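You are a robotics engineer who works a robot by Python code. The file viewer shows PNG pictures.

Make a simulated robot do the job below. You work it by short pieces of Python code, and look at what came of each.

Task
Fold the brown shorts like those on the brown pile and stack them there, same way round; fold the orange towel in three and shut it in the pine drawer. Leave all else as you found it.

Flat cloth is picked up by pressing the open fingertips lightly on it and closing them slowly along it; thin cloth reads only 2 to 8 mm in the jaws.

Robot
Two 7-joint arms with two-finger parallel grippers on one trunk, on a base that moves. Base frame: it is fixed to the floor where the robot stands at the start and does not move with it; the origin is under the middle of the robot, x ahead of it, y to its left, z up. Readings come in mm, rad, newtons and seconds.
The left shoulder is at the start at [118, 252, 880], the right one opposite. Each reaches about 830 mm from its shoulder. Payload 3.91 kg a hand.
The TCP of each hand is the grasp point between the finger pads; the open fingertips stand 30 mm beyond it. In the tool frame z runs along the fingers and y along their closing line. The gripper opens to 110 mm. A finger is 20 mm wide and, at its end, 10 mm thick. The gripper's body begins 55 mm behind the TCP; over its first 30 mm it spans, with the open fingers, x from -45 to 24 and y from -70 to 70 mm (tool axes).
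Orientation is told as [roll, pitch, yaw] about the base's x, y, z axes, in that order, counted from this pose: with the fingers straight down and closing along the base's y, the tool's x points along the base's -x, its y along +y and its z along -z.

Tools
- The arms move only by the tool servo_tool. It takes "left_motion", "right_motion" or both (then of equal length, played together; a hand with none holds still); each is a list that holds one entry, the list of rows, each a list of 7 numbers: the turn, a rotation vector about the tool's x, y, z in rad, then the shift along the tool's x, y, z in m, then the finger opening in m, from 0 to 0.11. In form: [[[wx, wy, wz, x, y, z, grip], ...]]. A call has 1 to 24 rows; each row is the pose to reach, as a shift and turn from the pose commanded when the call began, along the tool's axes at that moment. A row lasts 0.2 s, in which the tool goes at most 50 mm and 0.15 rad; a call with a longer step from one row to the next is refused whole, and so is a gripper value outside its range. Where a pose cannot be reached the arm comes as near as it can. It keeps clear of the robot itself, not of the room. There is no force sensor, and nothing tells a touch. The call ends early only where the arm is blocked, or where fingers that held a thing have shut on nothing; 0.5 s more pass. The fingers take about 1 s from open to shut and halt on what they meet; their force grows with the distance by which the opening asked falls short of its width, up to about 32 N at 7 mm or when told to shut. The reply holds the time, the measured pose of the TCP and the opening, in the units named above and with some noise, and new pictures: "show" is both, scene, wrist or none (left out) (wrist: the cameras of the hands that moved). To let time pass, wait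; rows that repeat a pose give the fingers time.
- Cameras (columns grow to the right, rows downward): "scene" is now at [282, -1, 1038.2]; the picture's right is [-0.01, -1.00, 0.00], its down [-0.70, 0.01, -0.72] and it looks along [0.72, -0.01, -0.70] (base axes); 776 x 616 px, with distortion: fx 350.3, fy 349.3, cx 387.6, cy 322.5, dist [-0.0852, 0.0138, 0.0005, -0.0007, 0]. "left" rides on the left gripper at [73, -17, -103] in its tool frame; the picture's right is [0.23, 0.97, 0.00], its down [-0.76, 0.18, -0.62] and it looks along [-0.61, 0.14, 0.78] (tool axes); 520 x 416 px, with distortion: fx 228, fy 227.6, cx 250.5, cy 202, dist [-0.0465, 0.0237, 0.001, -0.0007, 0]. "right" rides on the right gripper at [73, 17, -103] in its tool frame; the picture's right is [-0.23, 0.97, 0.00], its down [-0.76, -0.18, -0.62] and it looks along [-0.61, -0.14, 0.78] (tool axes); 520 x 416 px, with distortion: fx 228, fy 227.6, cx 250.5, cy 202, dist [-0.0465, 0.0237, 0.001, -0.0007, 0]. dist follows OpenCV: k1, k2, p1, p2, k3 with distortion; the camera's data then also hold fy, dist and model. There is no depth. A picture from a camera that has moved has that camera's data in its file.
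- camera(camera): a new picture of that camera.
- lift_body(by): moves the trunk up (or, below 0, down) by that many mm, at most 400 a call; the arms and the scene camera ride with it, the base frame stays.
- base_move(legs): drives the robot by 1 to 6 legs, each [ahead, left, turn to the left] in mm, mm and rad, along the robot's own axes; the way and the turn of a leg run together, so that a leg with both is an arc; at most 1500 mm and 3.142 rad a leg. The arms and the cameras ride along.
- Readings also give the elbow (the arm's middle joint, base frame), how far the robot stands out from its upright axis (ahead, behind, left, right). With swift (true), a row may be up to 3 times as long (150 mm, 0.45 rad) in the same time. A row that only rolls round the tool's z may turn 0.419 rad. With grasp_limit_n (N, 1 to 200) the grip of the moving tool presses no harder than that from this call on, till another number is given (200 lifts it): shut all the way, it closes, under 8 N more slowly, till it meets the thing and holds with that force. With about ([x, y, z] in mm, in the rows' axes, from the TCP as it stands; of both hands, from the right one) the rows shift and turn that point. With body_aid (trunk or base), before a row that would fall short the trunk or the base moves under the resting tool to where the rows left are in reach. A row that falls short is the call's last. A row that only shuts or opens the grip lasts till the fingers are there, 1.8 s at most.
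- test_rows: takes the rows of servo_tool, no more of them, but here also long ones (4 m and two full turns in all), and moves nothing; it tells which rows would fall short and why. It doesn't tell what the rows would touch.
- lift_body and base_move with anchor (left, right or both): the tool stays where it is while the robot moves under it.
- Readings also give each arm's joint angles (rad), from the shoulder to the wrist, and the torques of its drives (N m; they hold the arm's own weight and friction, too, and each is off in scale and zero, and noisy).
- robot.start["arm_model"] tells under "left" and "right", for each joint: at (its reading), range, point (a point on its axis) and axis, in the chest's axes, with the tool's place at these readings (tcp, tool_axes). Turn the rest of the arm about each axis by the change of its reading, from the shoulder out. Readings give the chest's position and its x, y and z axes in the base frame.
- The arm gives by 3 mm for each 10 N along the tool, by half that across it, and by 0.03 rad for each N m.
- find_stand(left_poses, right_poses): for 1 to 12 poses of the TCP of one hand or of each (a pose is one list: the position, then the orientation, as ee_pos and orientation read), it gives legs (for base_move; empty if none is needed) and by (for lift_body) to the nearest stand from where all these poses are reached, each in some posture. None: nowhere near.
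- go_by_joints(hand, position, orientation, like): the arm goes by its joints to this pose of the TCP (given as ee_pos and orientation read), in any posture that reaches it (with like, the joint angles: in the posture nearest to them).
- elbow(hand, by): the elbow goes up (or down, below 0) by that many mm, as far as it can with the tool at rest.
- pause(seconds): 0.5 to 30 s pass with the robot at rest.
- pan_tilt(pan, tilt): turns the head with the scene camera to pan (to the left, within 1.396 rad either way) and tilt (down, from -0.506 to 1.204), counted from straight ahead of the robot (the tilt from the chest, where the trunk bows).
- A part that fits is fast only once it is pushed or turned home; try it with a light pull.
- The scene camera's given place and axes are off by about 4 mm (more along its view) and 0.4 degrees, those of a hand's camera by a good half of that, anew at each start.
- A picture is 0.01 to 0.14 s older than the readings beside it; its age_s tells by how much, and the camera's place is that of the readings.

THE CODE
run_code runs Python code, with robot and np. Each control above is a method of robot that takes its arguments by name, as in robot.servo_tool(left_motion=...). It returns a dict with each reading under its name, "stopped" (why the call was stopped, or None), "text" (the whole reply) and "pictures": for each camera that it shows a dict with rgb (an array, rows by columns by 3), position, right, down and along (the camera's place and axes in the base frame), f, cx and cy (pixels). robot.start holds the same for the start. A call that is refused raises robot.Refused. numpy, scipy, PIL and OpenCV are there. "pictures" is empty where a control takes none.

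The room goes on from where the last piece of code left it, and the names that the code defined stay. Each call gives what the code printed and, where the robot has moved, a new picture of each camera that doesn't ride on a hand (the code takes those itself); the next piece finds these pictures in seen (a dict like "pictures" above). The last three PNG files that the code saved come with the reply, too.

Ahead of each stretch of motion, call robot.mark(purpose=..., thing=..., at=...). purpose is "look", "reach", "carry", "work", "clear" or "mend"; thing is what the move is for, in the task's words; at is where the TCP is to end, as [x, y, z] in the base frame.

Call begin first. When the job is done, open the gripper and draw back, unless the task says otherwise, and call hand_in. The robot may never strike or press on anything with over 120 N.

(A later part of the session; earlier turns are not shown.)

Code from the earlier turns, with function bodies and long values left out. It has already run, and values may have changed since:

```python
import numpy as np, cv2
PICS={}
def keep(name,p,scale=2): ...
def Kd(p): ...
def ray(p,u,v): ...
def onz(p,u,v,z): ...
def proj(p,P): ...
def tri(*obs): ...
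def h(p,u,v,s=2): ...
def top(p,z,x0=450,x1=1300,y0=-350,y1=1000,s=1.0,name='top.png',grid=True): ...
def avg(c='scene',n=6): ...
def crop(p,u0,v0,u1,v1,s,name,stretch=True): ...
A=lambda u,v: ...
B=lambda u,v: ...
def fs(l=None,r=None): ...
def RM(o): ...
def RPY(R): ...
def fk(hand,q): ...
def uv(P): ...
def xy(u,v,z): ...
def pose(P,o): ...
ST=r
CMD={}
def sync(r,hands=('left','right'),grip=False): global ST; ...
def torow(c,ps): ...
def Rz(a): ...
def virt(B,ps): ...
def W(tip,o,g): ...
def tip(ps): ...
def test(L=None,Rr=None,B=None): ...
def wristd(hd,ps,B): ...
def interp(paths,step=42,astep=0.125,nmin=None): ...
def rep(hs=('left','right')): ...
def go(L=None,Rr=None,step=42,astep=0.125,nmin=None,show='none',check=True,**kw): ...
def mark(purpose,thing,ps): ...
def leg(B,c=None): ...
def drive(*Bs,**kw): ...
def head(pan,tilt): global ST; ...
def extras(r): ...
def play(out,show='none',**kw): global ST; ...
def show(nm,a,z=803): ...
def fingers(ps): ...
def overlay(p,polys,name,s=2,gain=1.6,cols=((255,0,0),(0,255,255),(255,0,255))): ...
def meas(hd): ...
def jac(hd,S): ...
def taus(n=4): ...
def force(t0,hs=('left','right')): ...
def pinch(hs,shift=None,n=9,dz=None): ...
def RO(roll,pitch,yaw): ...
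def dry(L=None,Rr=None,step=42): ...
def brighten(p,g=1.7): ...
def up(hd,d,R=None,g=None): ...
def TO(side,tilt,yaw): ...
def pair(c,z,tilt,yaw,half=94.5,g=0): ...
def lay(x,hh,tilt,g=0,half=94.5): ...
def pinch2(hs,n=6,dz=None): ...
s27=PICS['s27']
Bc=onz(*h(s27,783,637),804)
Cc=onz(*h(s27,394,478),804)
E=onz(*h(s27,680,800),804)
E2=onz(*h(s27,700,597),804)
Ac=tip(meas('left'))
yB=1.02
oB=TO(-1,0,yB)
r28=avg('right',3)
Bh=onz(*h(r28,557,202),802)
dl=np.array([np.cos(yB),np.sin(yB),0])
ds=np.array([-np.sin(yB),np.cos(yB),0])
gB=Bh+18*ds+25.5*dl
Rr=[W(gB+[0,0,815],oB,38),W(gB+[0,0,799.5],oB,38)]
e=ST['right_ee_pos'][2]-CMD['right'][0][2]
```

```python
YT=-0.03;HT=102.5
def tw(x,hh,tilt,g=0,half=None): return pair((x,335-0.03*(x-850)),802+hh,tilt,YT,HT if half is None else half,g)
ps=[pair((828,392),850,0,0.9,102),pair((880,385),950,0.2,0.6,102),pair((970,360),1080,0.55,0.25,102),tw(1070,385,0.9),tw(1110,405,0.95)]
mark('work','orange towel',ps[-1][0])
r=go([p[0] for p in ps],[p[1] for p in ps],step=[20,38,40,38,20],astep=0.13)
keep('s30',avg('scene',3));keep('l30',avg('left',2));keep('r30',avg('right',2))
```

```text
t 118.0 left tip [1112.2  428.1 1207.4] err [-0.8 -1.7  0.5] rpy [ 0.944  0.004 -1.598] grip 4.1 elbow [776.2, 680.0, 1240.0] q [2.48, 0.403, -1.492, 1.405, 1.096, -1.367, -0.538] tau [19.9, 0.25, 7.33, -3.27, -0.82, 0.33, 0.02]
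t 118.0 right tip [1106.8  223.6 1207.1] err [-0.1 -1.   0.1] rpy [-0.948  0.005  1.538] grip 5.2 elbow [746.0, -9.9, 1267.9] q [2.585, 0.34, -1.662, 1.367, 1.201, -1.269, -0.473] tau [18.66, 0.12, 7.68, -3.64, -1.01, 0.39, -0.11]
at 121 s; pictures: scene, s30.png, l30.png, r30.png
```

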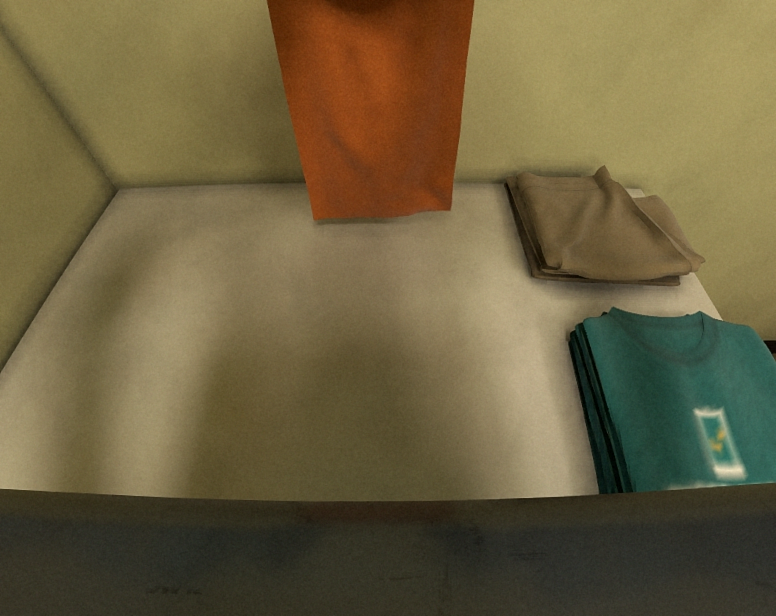

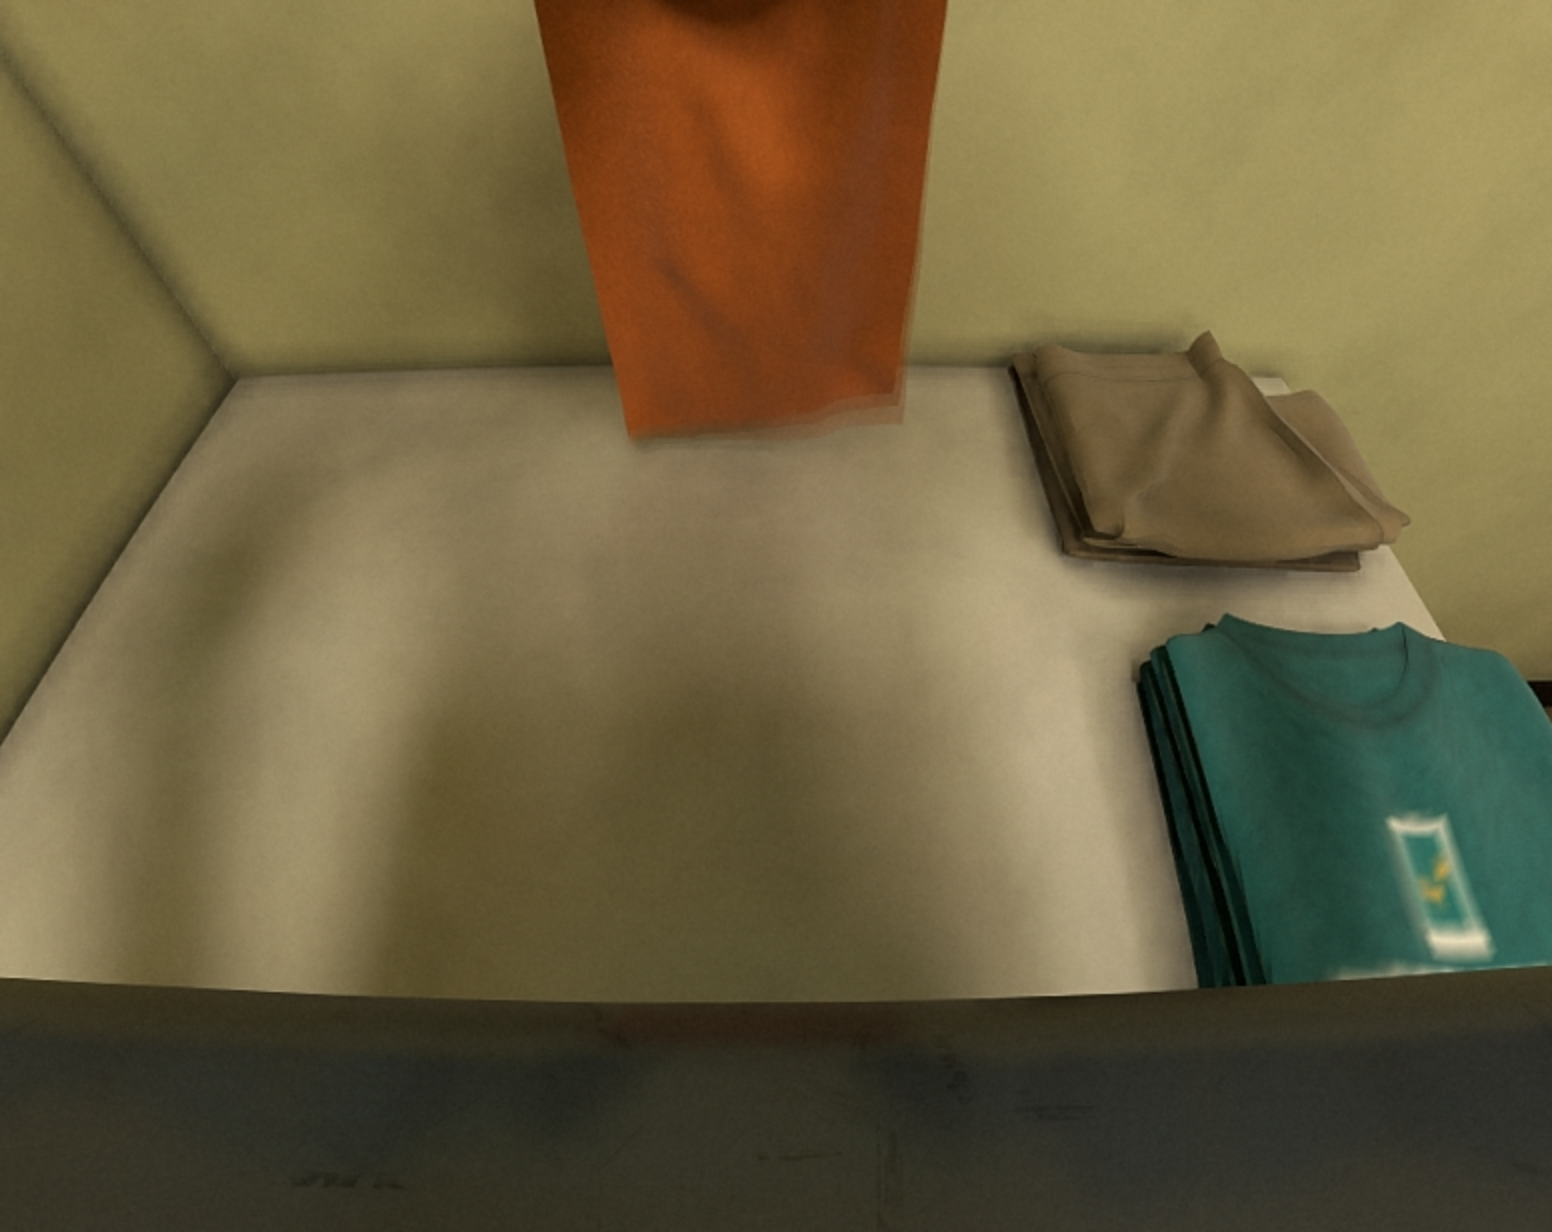

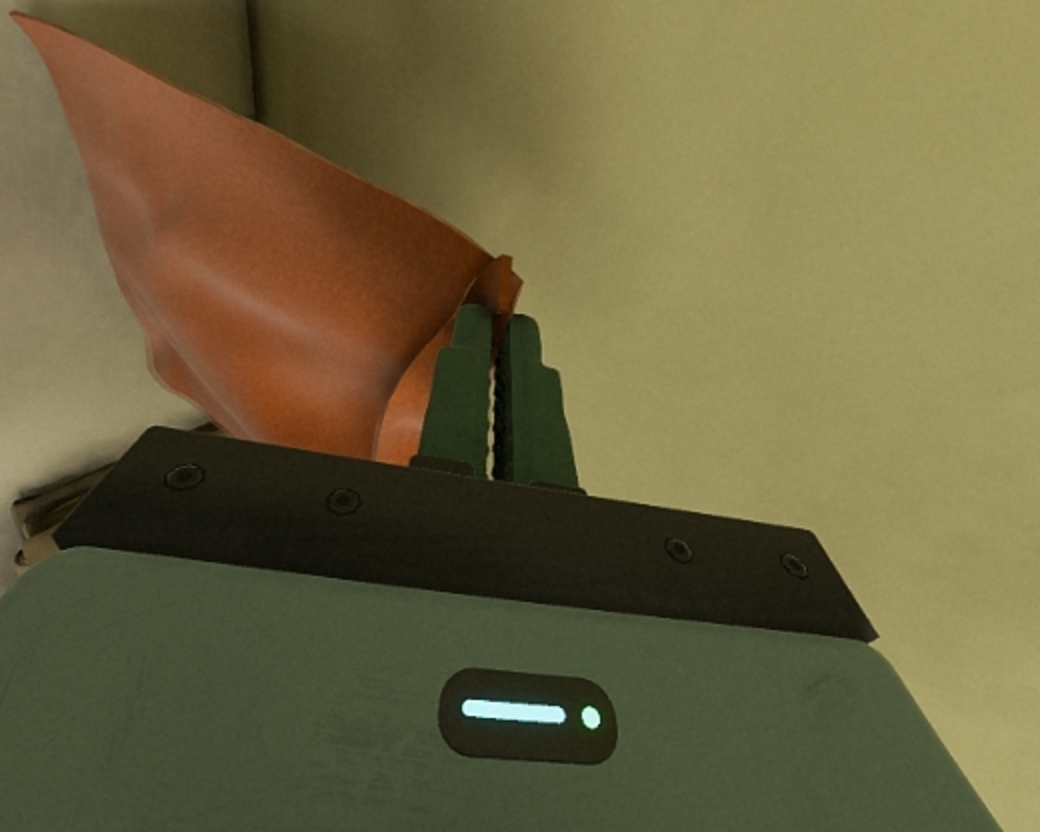

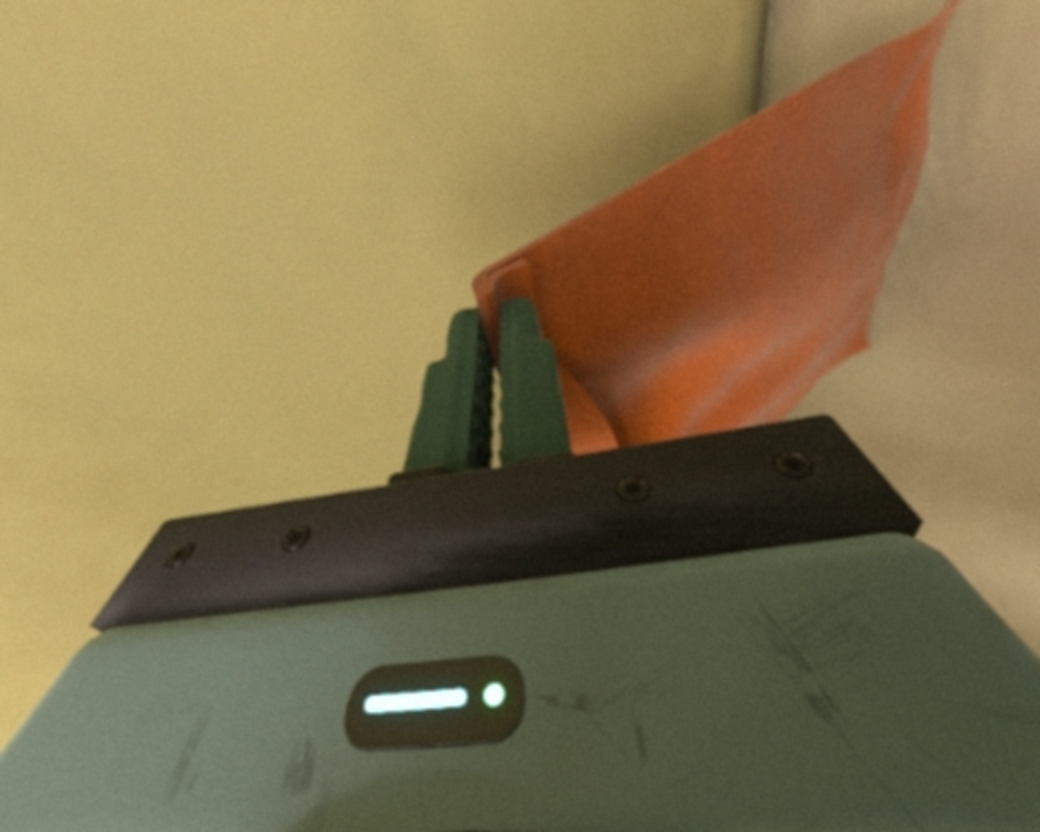

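```python
HT=104
ps=[tw(1072,384,0.9),tw(960,290,0.65),tw(860,190,0.35),tw(785,110,0.1)]
mark('work','orange towel',ps[-1][0])
r=go([p[0] for p in ps],[p[1] for p in ps],step=[20,32,32,26],astep=0.13)
keep('s31',avg('scene',3));keep('l31',avg('left',2));keep('r31',avg('right',2))
```

```text
t 124.5 left tip [787.6 439.6 911.8] err [-0.6 -1.4 -0.3] rpy [ 0.103  0.003 -1.602] grip 4.1 elbow [773.0, 747.9, 1133.1] q [2.145, 0.63, -1.583, 2.293, 1.531, -1.567, 0.094] tau [14.42, -0.01, 6.96, -1.72, -0.13, -0.29, -0.01]
t 124.5 right tip [780.5 231.9 912.1] err [-1.5 -1.2  0. ] rpy [-0.103 -0.002  1.539] grip 5.2 elbow [753.2, -71.9, 1182.0] q [2.323, 0.538, -1.759, 2.255, 1.599, -1.401, 0.131] tau [13.51, -0.37, 7.09, -2.1, -0.21, -0.07, -0.12]
at 125 s; pictures: scene, s31.png, l31.png, r31.png
```

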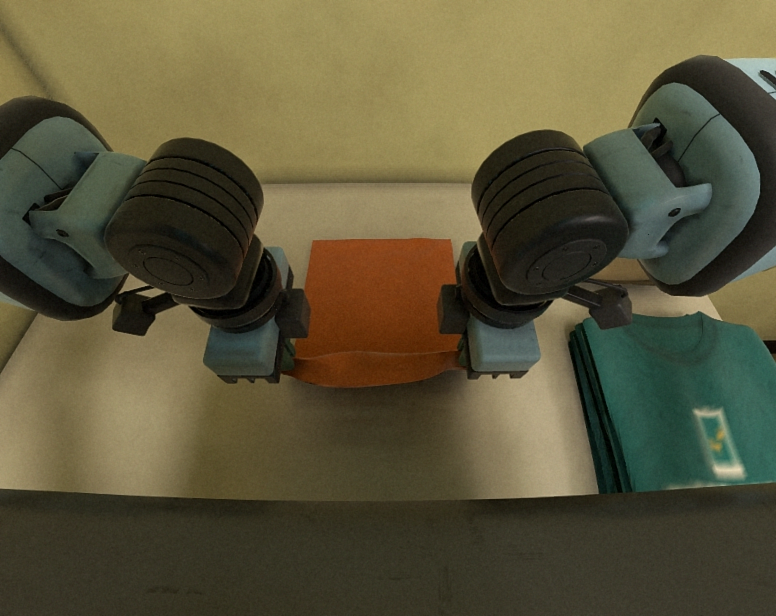

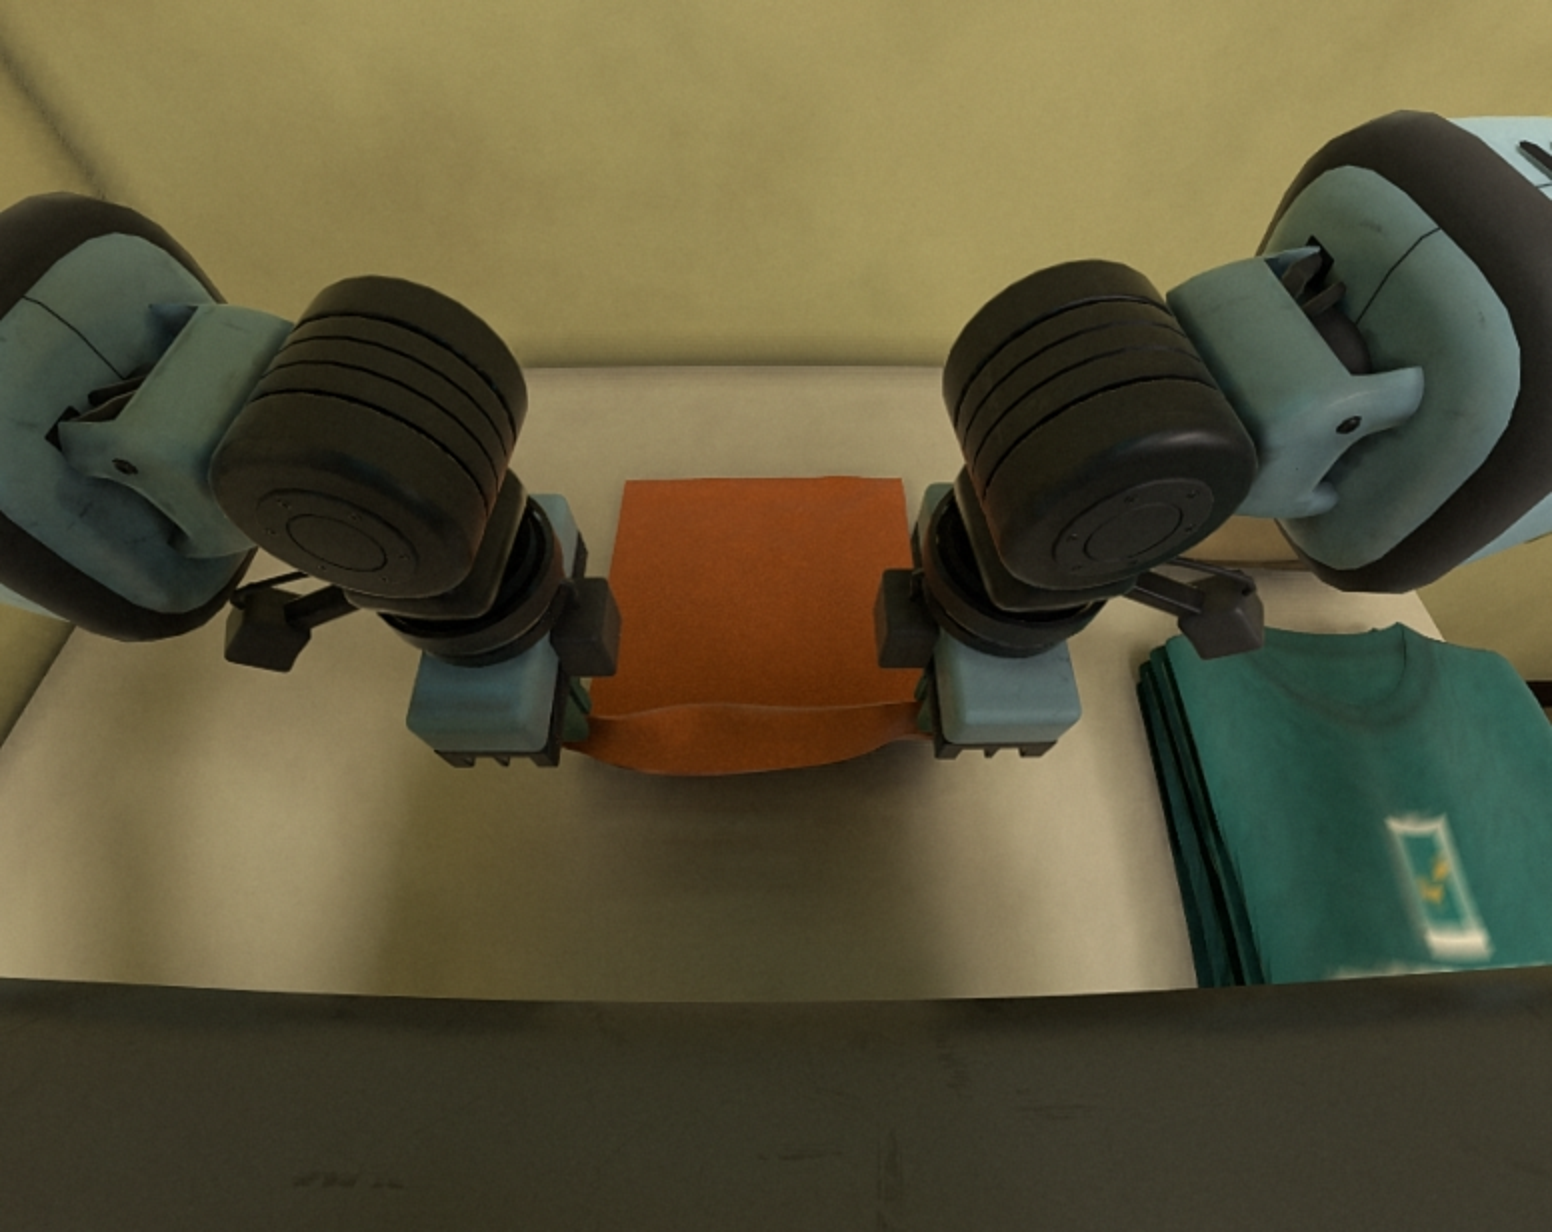

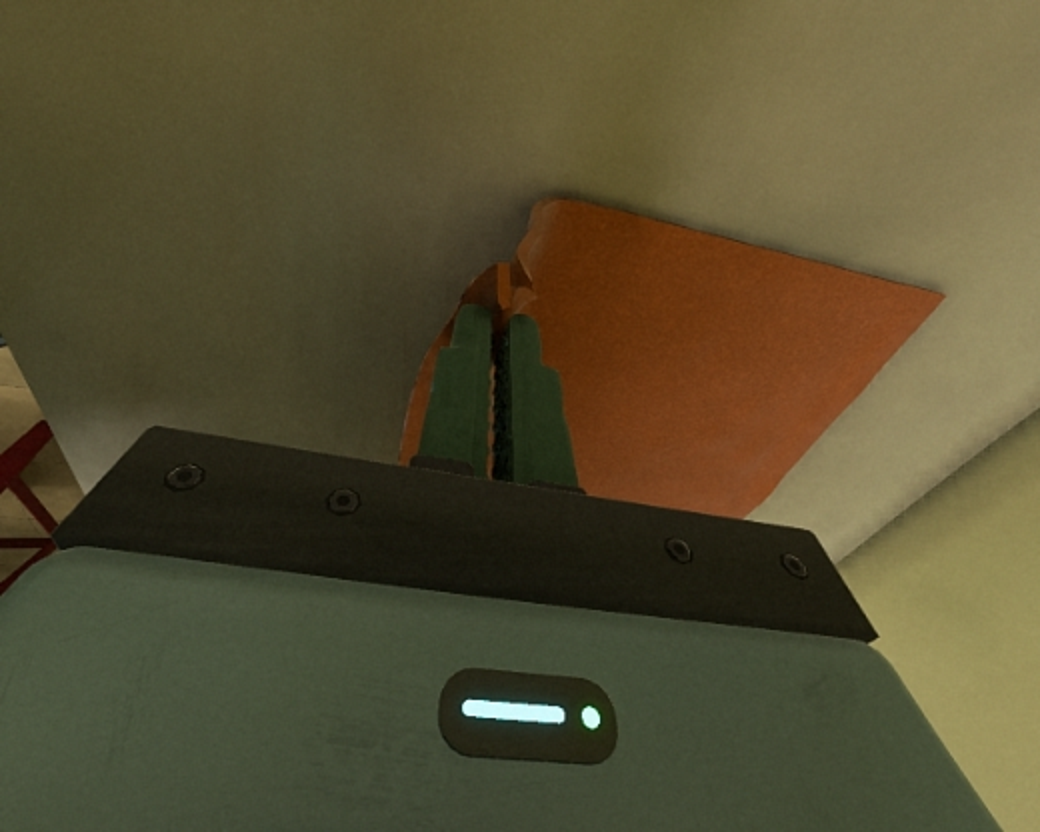

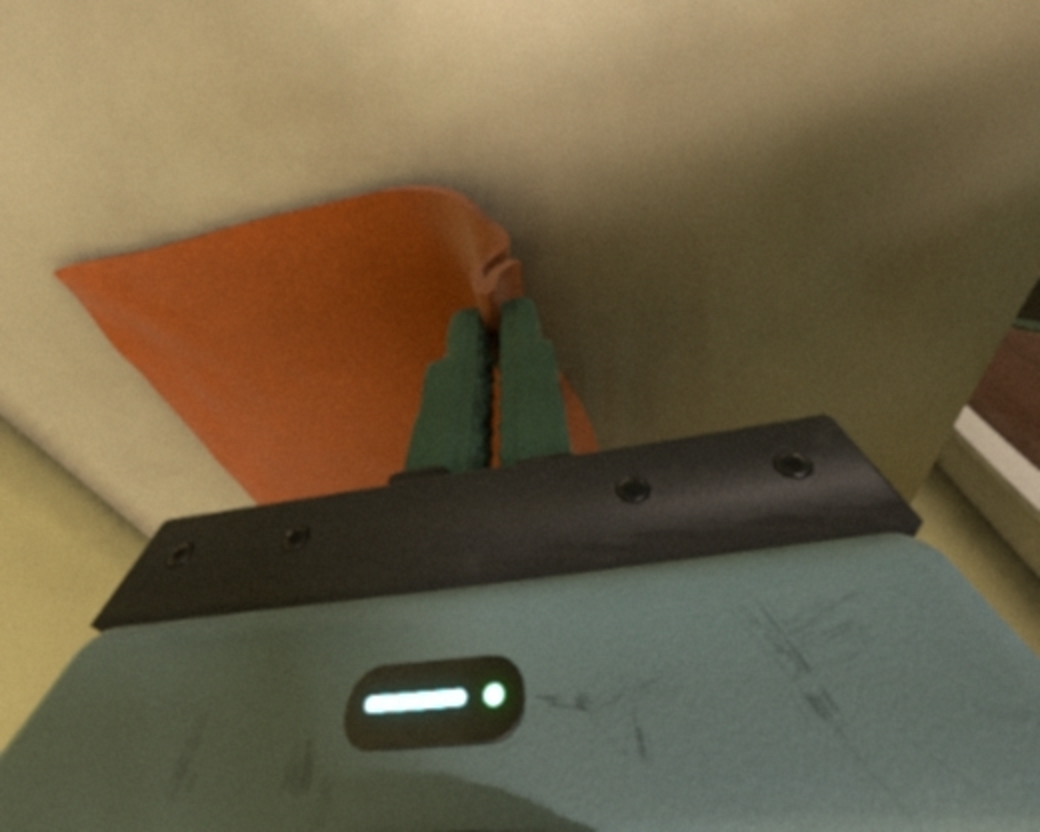

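```python
s31,l31,r31=PICS['s31'],PICS['l31'],PICS['r31']
show('far L',[h(s31,626,481),h(l31,945,295)],804)
show('far R',[h(s31,900,479),h(r31,55,272)],802)
print(onz(*h(l31,600,205),804),onz(*h(l31,560,198),804),onz(*h(r31,380,191),802),onz(*h(r31,420,185),802))
# towel length from the earlier flat picture, along its far long edge
pts=np.array([onz(*h(s27,u,v),804) for u,v in[(783,637),(700,597),(620,557),(540,523),(470,503),(394,478)]]);print(np.linalg.norm(np.diff(pts,axis=0),axis=1).sum())
```

```text
far L (array([1073.657,  451.216,  817.681]), [1.4, 1.4]) [array([1086.1,  454. ]), array([1095.1,  447.7])]
far R (array([1094.384,  192.647,  788.208]), [1.3, 1.3]) [array([1081.8,  195.8]), array([1073.7,  191.2])]
[847.178 460.153 804.   ] [825.465 459.79  804.   ] [848.146 198.424 802.   ] [826.731 200.802 802.   ]
419.48883823840424
at 125 s; pictures: none, as the robot has not moved
```

```python
far=pair((1058,322),803,0,YT,108,38)
print(test([far[0]],[far[1]]),wristd('left',far[0],ST['robot x, y, heading']),wristd('right',far[1],ST['robot x, y, heading']))
def tw(x,hh,tilt,g=0,half=None): return pair((x,333.5-0.025*(x-785)),802+hh,tilt,YT,HT if half is None else half,g)
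ps=[tw(808,100,-0.03),tw(858,72,-0.28),tw(892,38,-0.48),tw(902,20,-0.55)]
mark('work','orange towel',ps[-1][0])
r=go([p[0] for p in ps],[p[1] for p in ps],step=[16,24,22,12],astep=0.11)
keep('s32',avg('scene',2));keep('l32',avg('left',2));keep('r32',avg('right',2))
```

```text
every row is in reach 607 611
t 127.1 left tip [904.7 433.5 822.1] err [-0.5 -1.   0.1] rpy [-0.548 -0.002 -1.602] grip 3.7 elbow [805.8, 648.1, 1059.1] q [1.913, 0.307, -1.621, 1.155, 1.887, -1.778, -0.698] tau [20.49, -0.6, 6.61, -1.16, 0.44, -0.72, 0.01]
t 127.1 right tip [898.3 225.3 821.9] err [-0.7 -1.4 -0.1] rpy [ 0.548 -0.002  1.539] grip 5.2 elbow [792.1, 18.0, 1080.0] q [1.991, 0.248, -1.773, 1.119, 2.011, -1.698, -0.721] tau [20.48, 0.05, 6.83, -0.65, 0.15, -0.35, -0.04]
at 127 s; pictures: scene, s32.png, l32.png, r32.png
```

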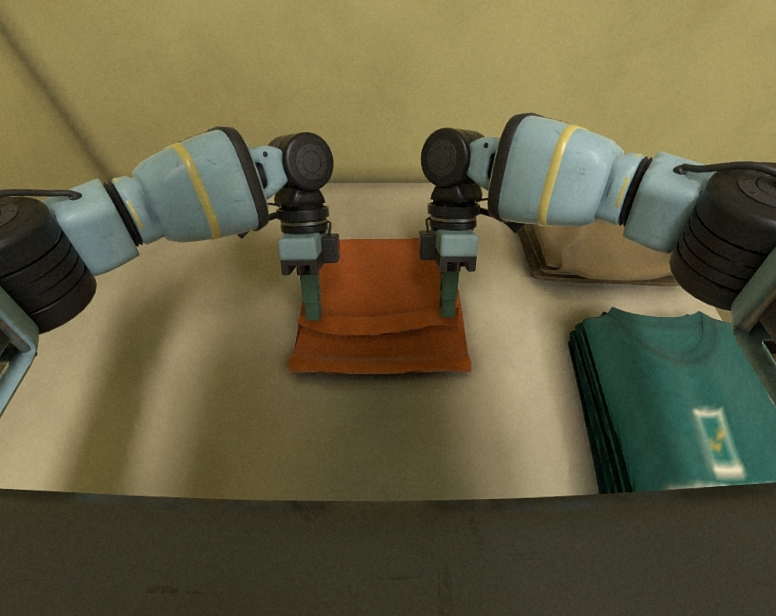

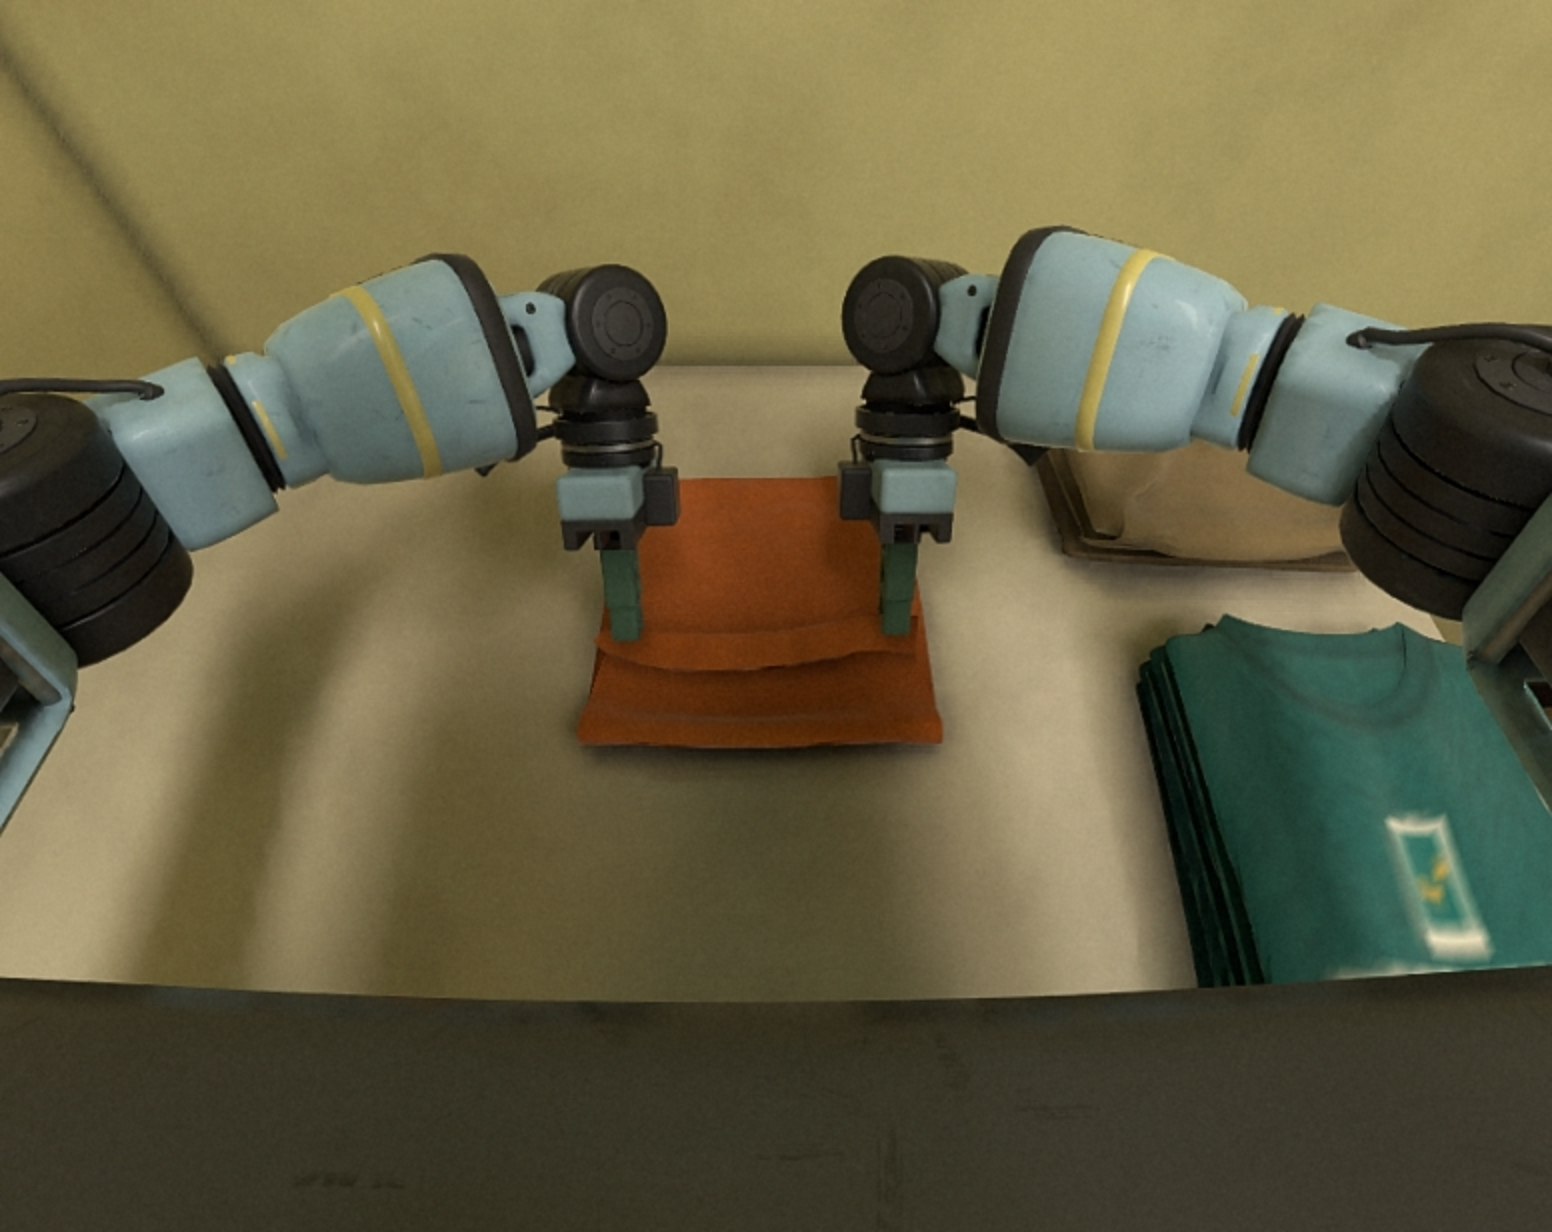

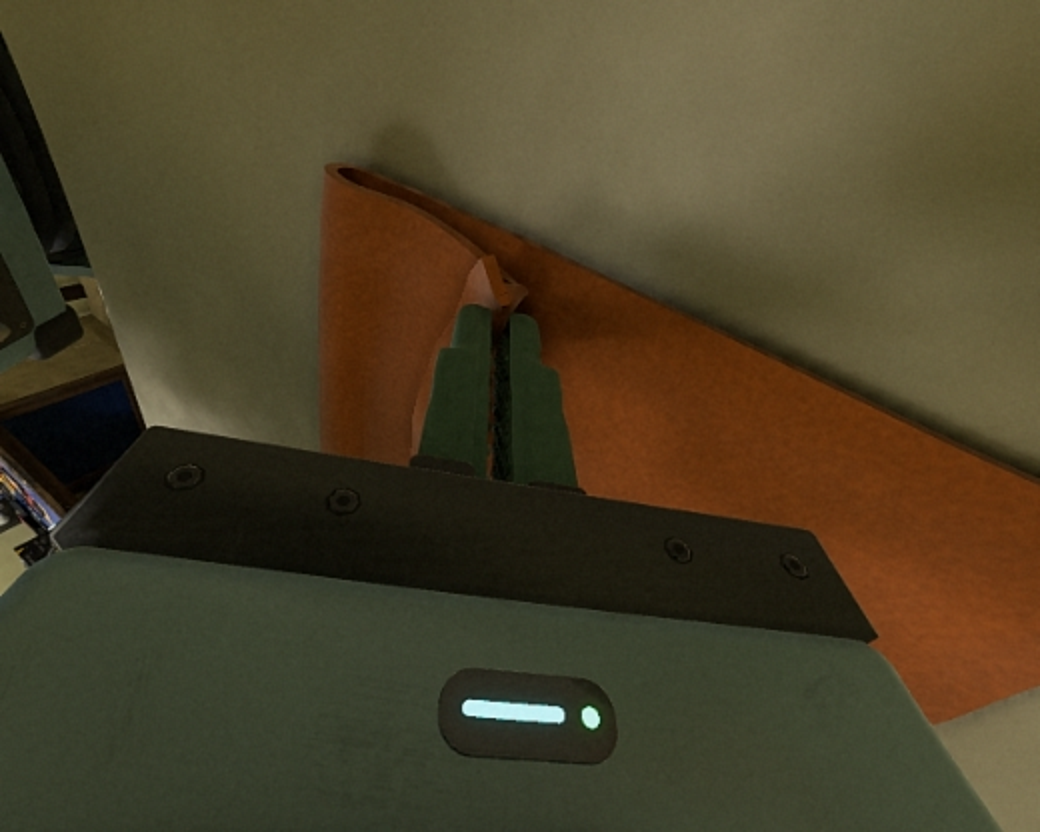

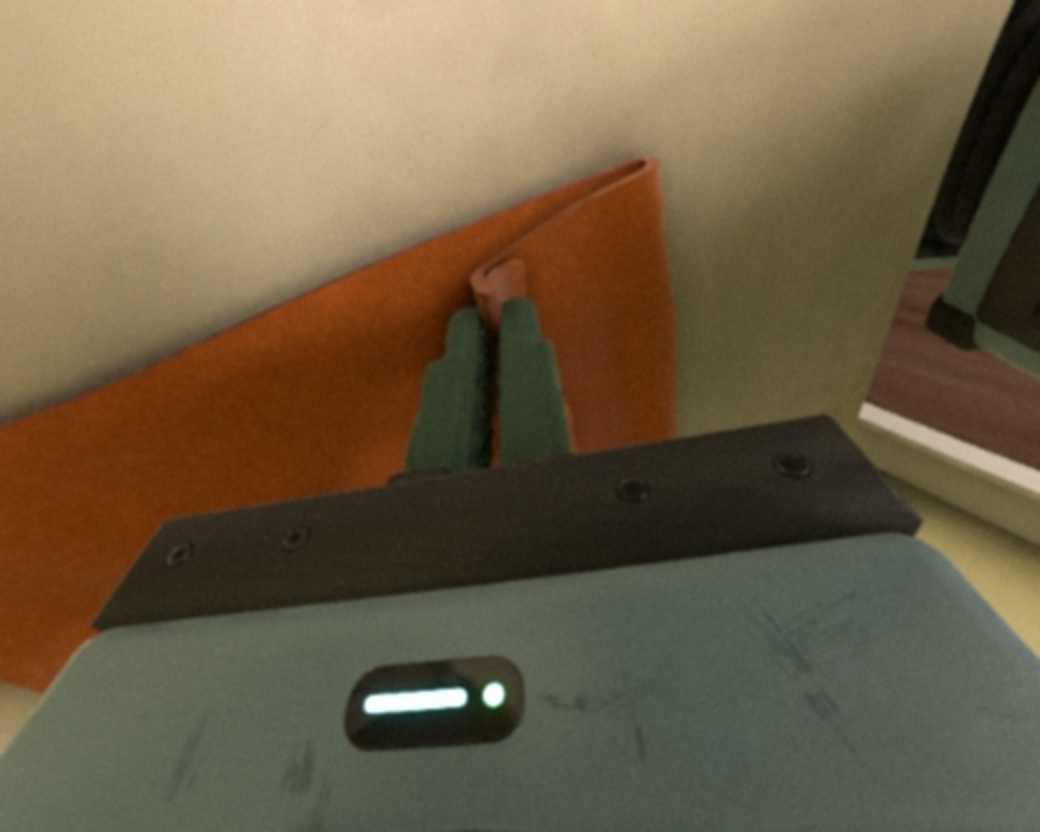

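```python
s32=PICS['s32']
print('fold',onz(*h(s32,580,742),808),onz(*h(s32,942,741),808),'flap mid',onz(*h(s32,730,670),820),onz(*h(s32,730,632),822))
ZT={'left':802.,'right':797.5}
def tw2(x,hh,tilt,g=0,half=None,yc=None):
    a,b=pair((x,333.5-0.025*(x-785) if yc is None else yc),hh,tilt,YT,HT if half is None else half,g)
    return (a[0]+[0,0,ZT['left']],a[1],g),(b[0]+[0,0,ZT['right']],b[1],g)
ps=[tw2(905,21,-0.42,16),tw2(908,17,-0.15,38),tw2(925,13,0,38),tw2(975,12.5,0,38),tw2(1020,28,0,38,106),tw2(1056,34,0,38,108,323)]
mark('work','orange towel',ps[3][0])
r=go([p[0] for p in ps],[p[1] for p in ps],step=[4,5,10,15,24,20],astep=0.1)
keep('s33',avg('scene',3));keep('l33',avg('left',2));keep('r33',avg('right',2))
```

```text
fold [815.985 464.408 808.   ] [807.861 202.23  808.   ] flap mid [866.072 354.947 820.   ] [898.97  354.866 822.   ]
t 130.1 left tip [1058.6  429.8  836.3] err [-0.6 -1.2  0.3] rpy [ 0.     0.    -1.601] grip 37.7 elbow [812.9, 614.9, 1085.0] q [1.988, 0.211, -1.6, 0.92, 1.534, -1.482, -0.855] tau [22.99, 0.08, 6.08, -1.07, -0.12, -0.16, 0.09]
t 130.1 right tip [1051.8  214.2  831.3] err [-0.9 -0.9 -0.2] rpy [ 0.003 -0.002  1.543] grip 37.4 elbow [797.0, 47.0, 1098.9] q [2.044, 0.161, -1.759, 0.874, 1.679, -1.407, -0.867] tau [22.02, 0.27, 5.7, -1.46, -0.24, -0.01, -0.05]
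at 130 s; pictures: scene, s33.png, l33.png, r33.png
```

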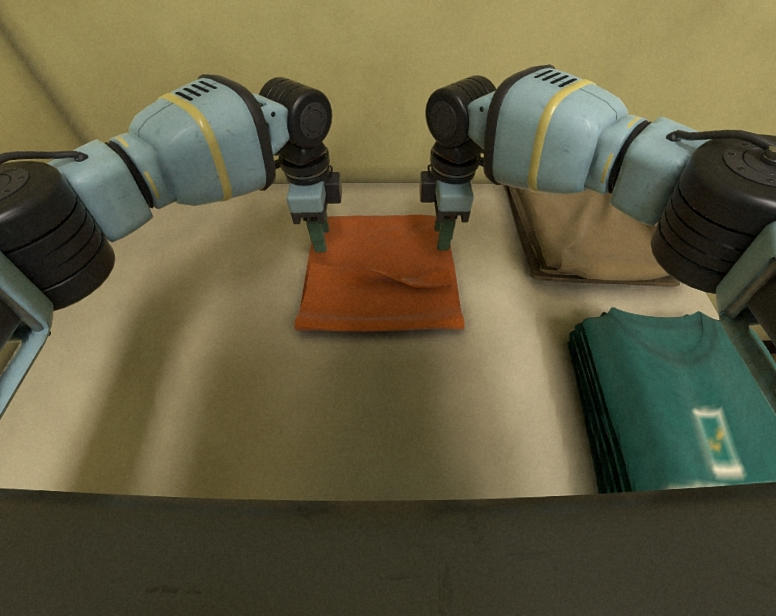

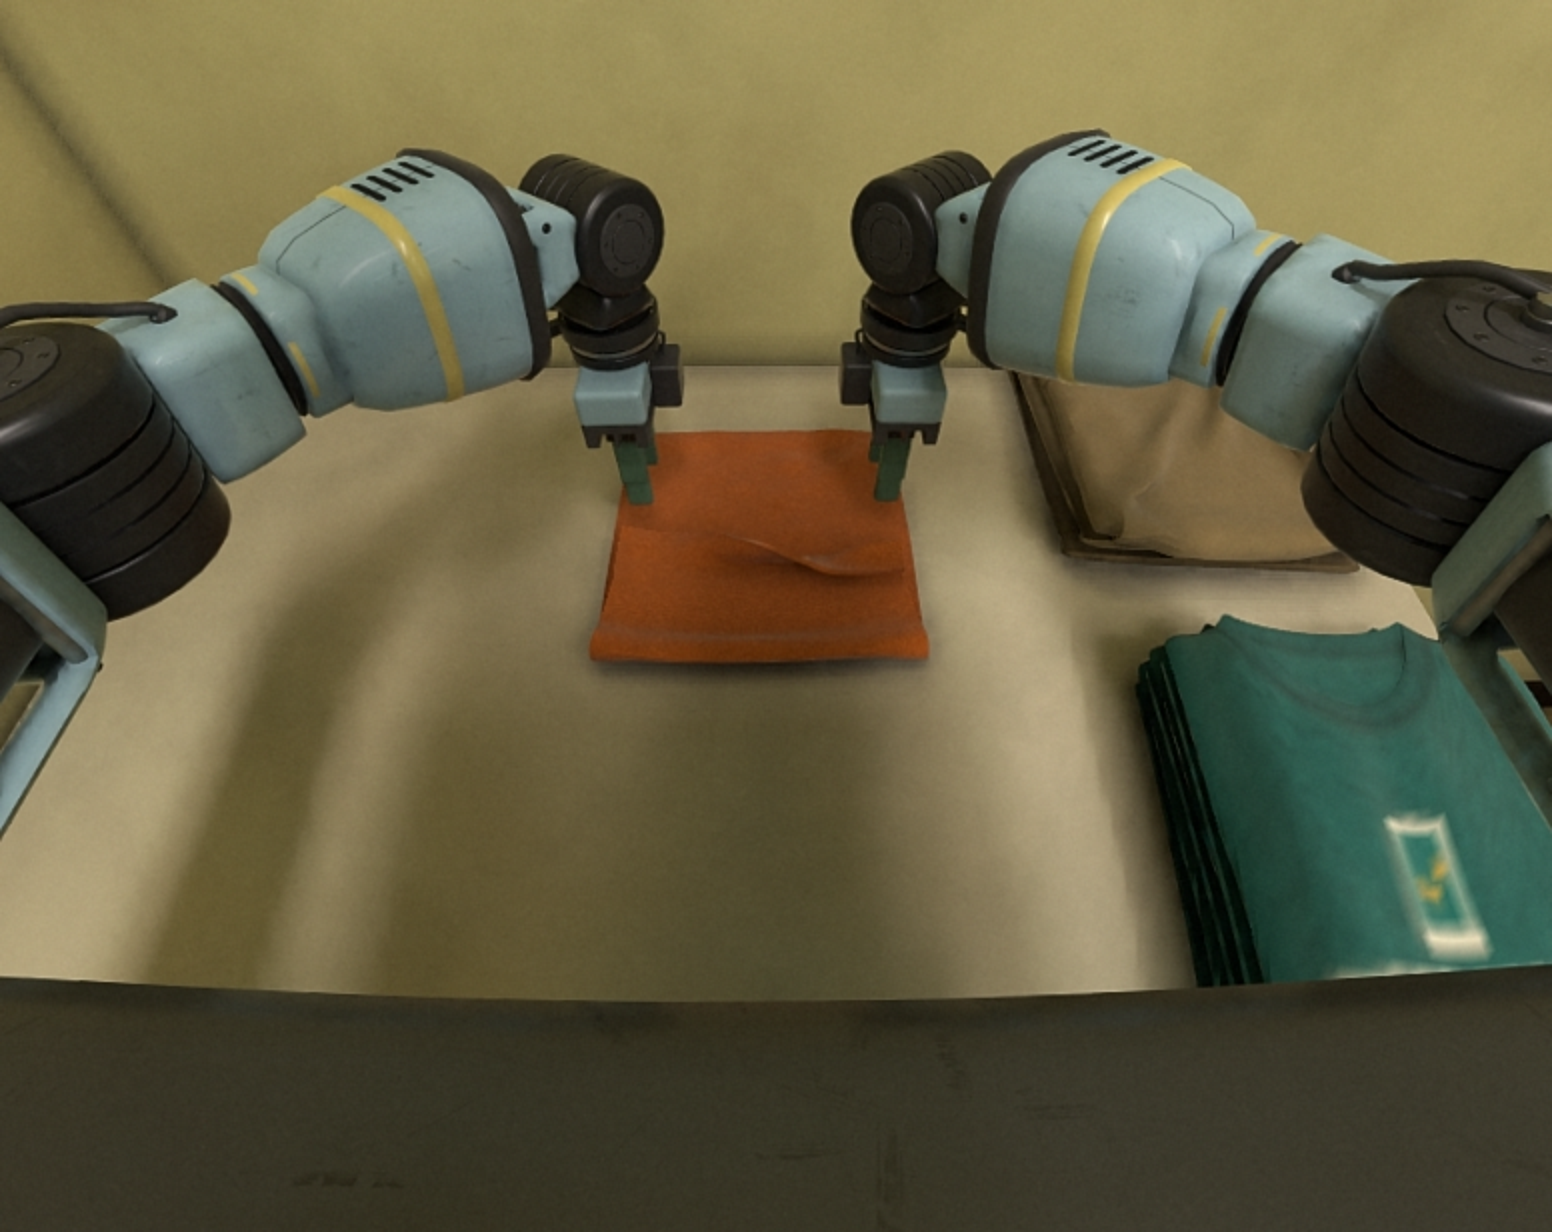

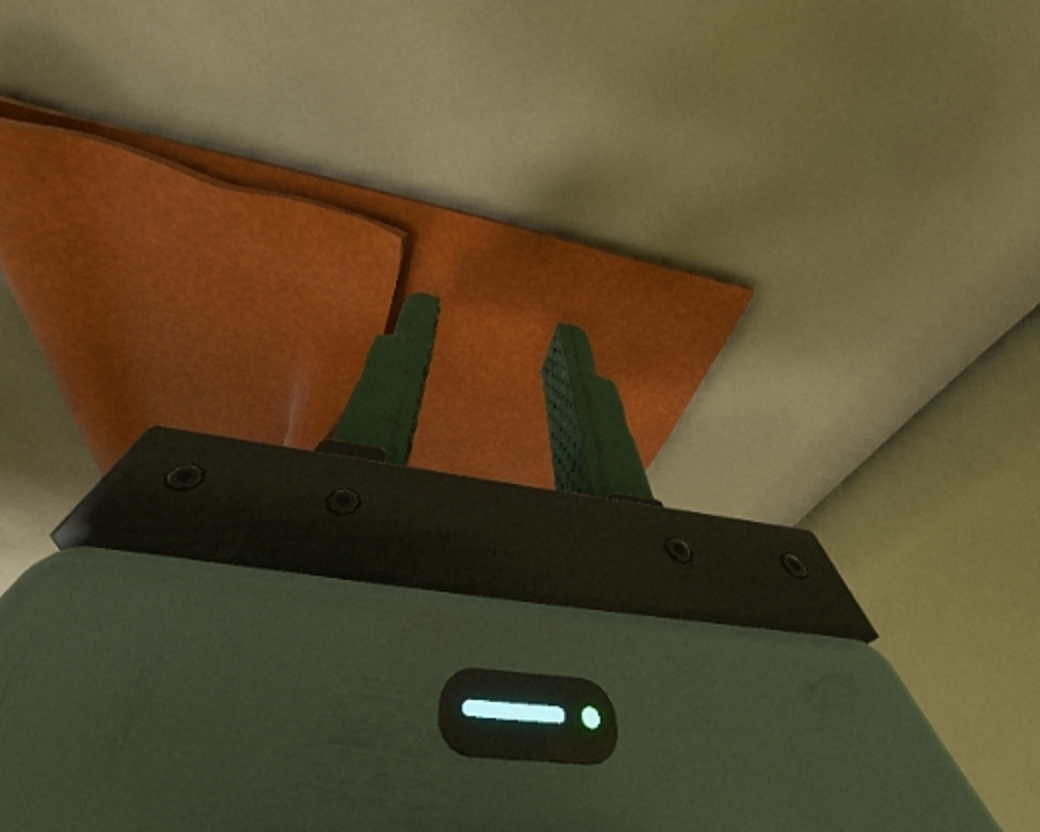

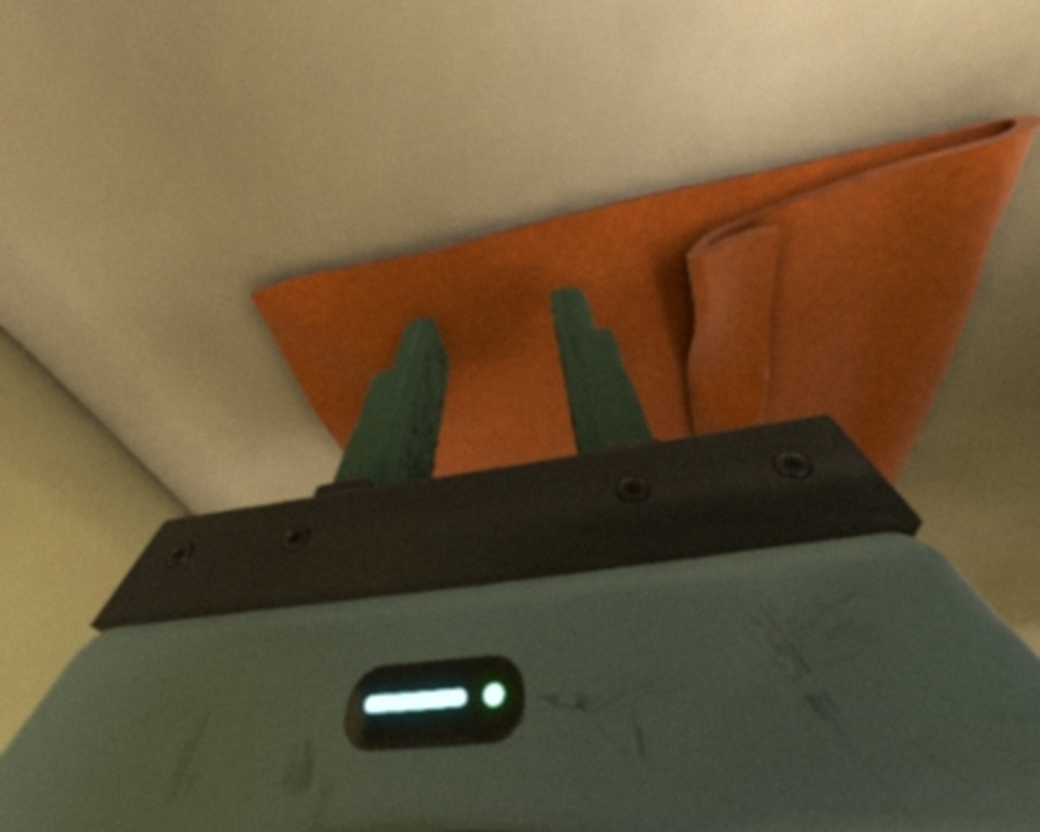

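```python
s33=PICS['s33']=avg('scene',8);l33,r33=PICS['l33'],PICS['r33']
top(brighten(s33,1.3),810,x0=830,x1=1200,y0=150,y1=510,s=3,name='top.png')
crop(s33,285,200,480,345,7,'a.png')
for nm,a,z in[('L flap corner',h(l33,405,235),811),('L far',h(l33,752,290),805),('R far',h(r33,251,293),801),('R hairpin',h(r33,686,257),812),('R flap corner',h(r33,778,226),810),('R flap edge',h(r33,766,400),814),('R hairpin2',h(r33,690,420),812),('R fold',h(r33,1036,120),806)]: print(nm,onz(*a,z))
```

```text
L flap corner [1021.274  446.751  811.   ]
L far [1154.205  450.425  805.   ]
R far [1145.002  187.912  801.   ]
R hairpin [986.102 211.429 812.   ]
R flap corner [955.207 209.095 810.   ]
R flap edge [954.428 282.46  814.   ]
R hairpin2 [985.438 287.478 812.   ]
R fold [883.244 198.184 806.   ]
at 130 s; pictures: top.png, a.png
```

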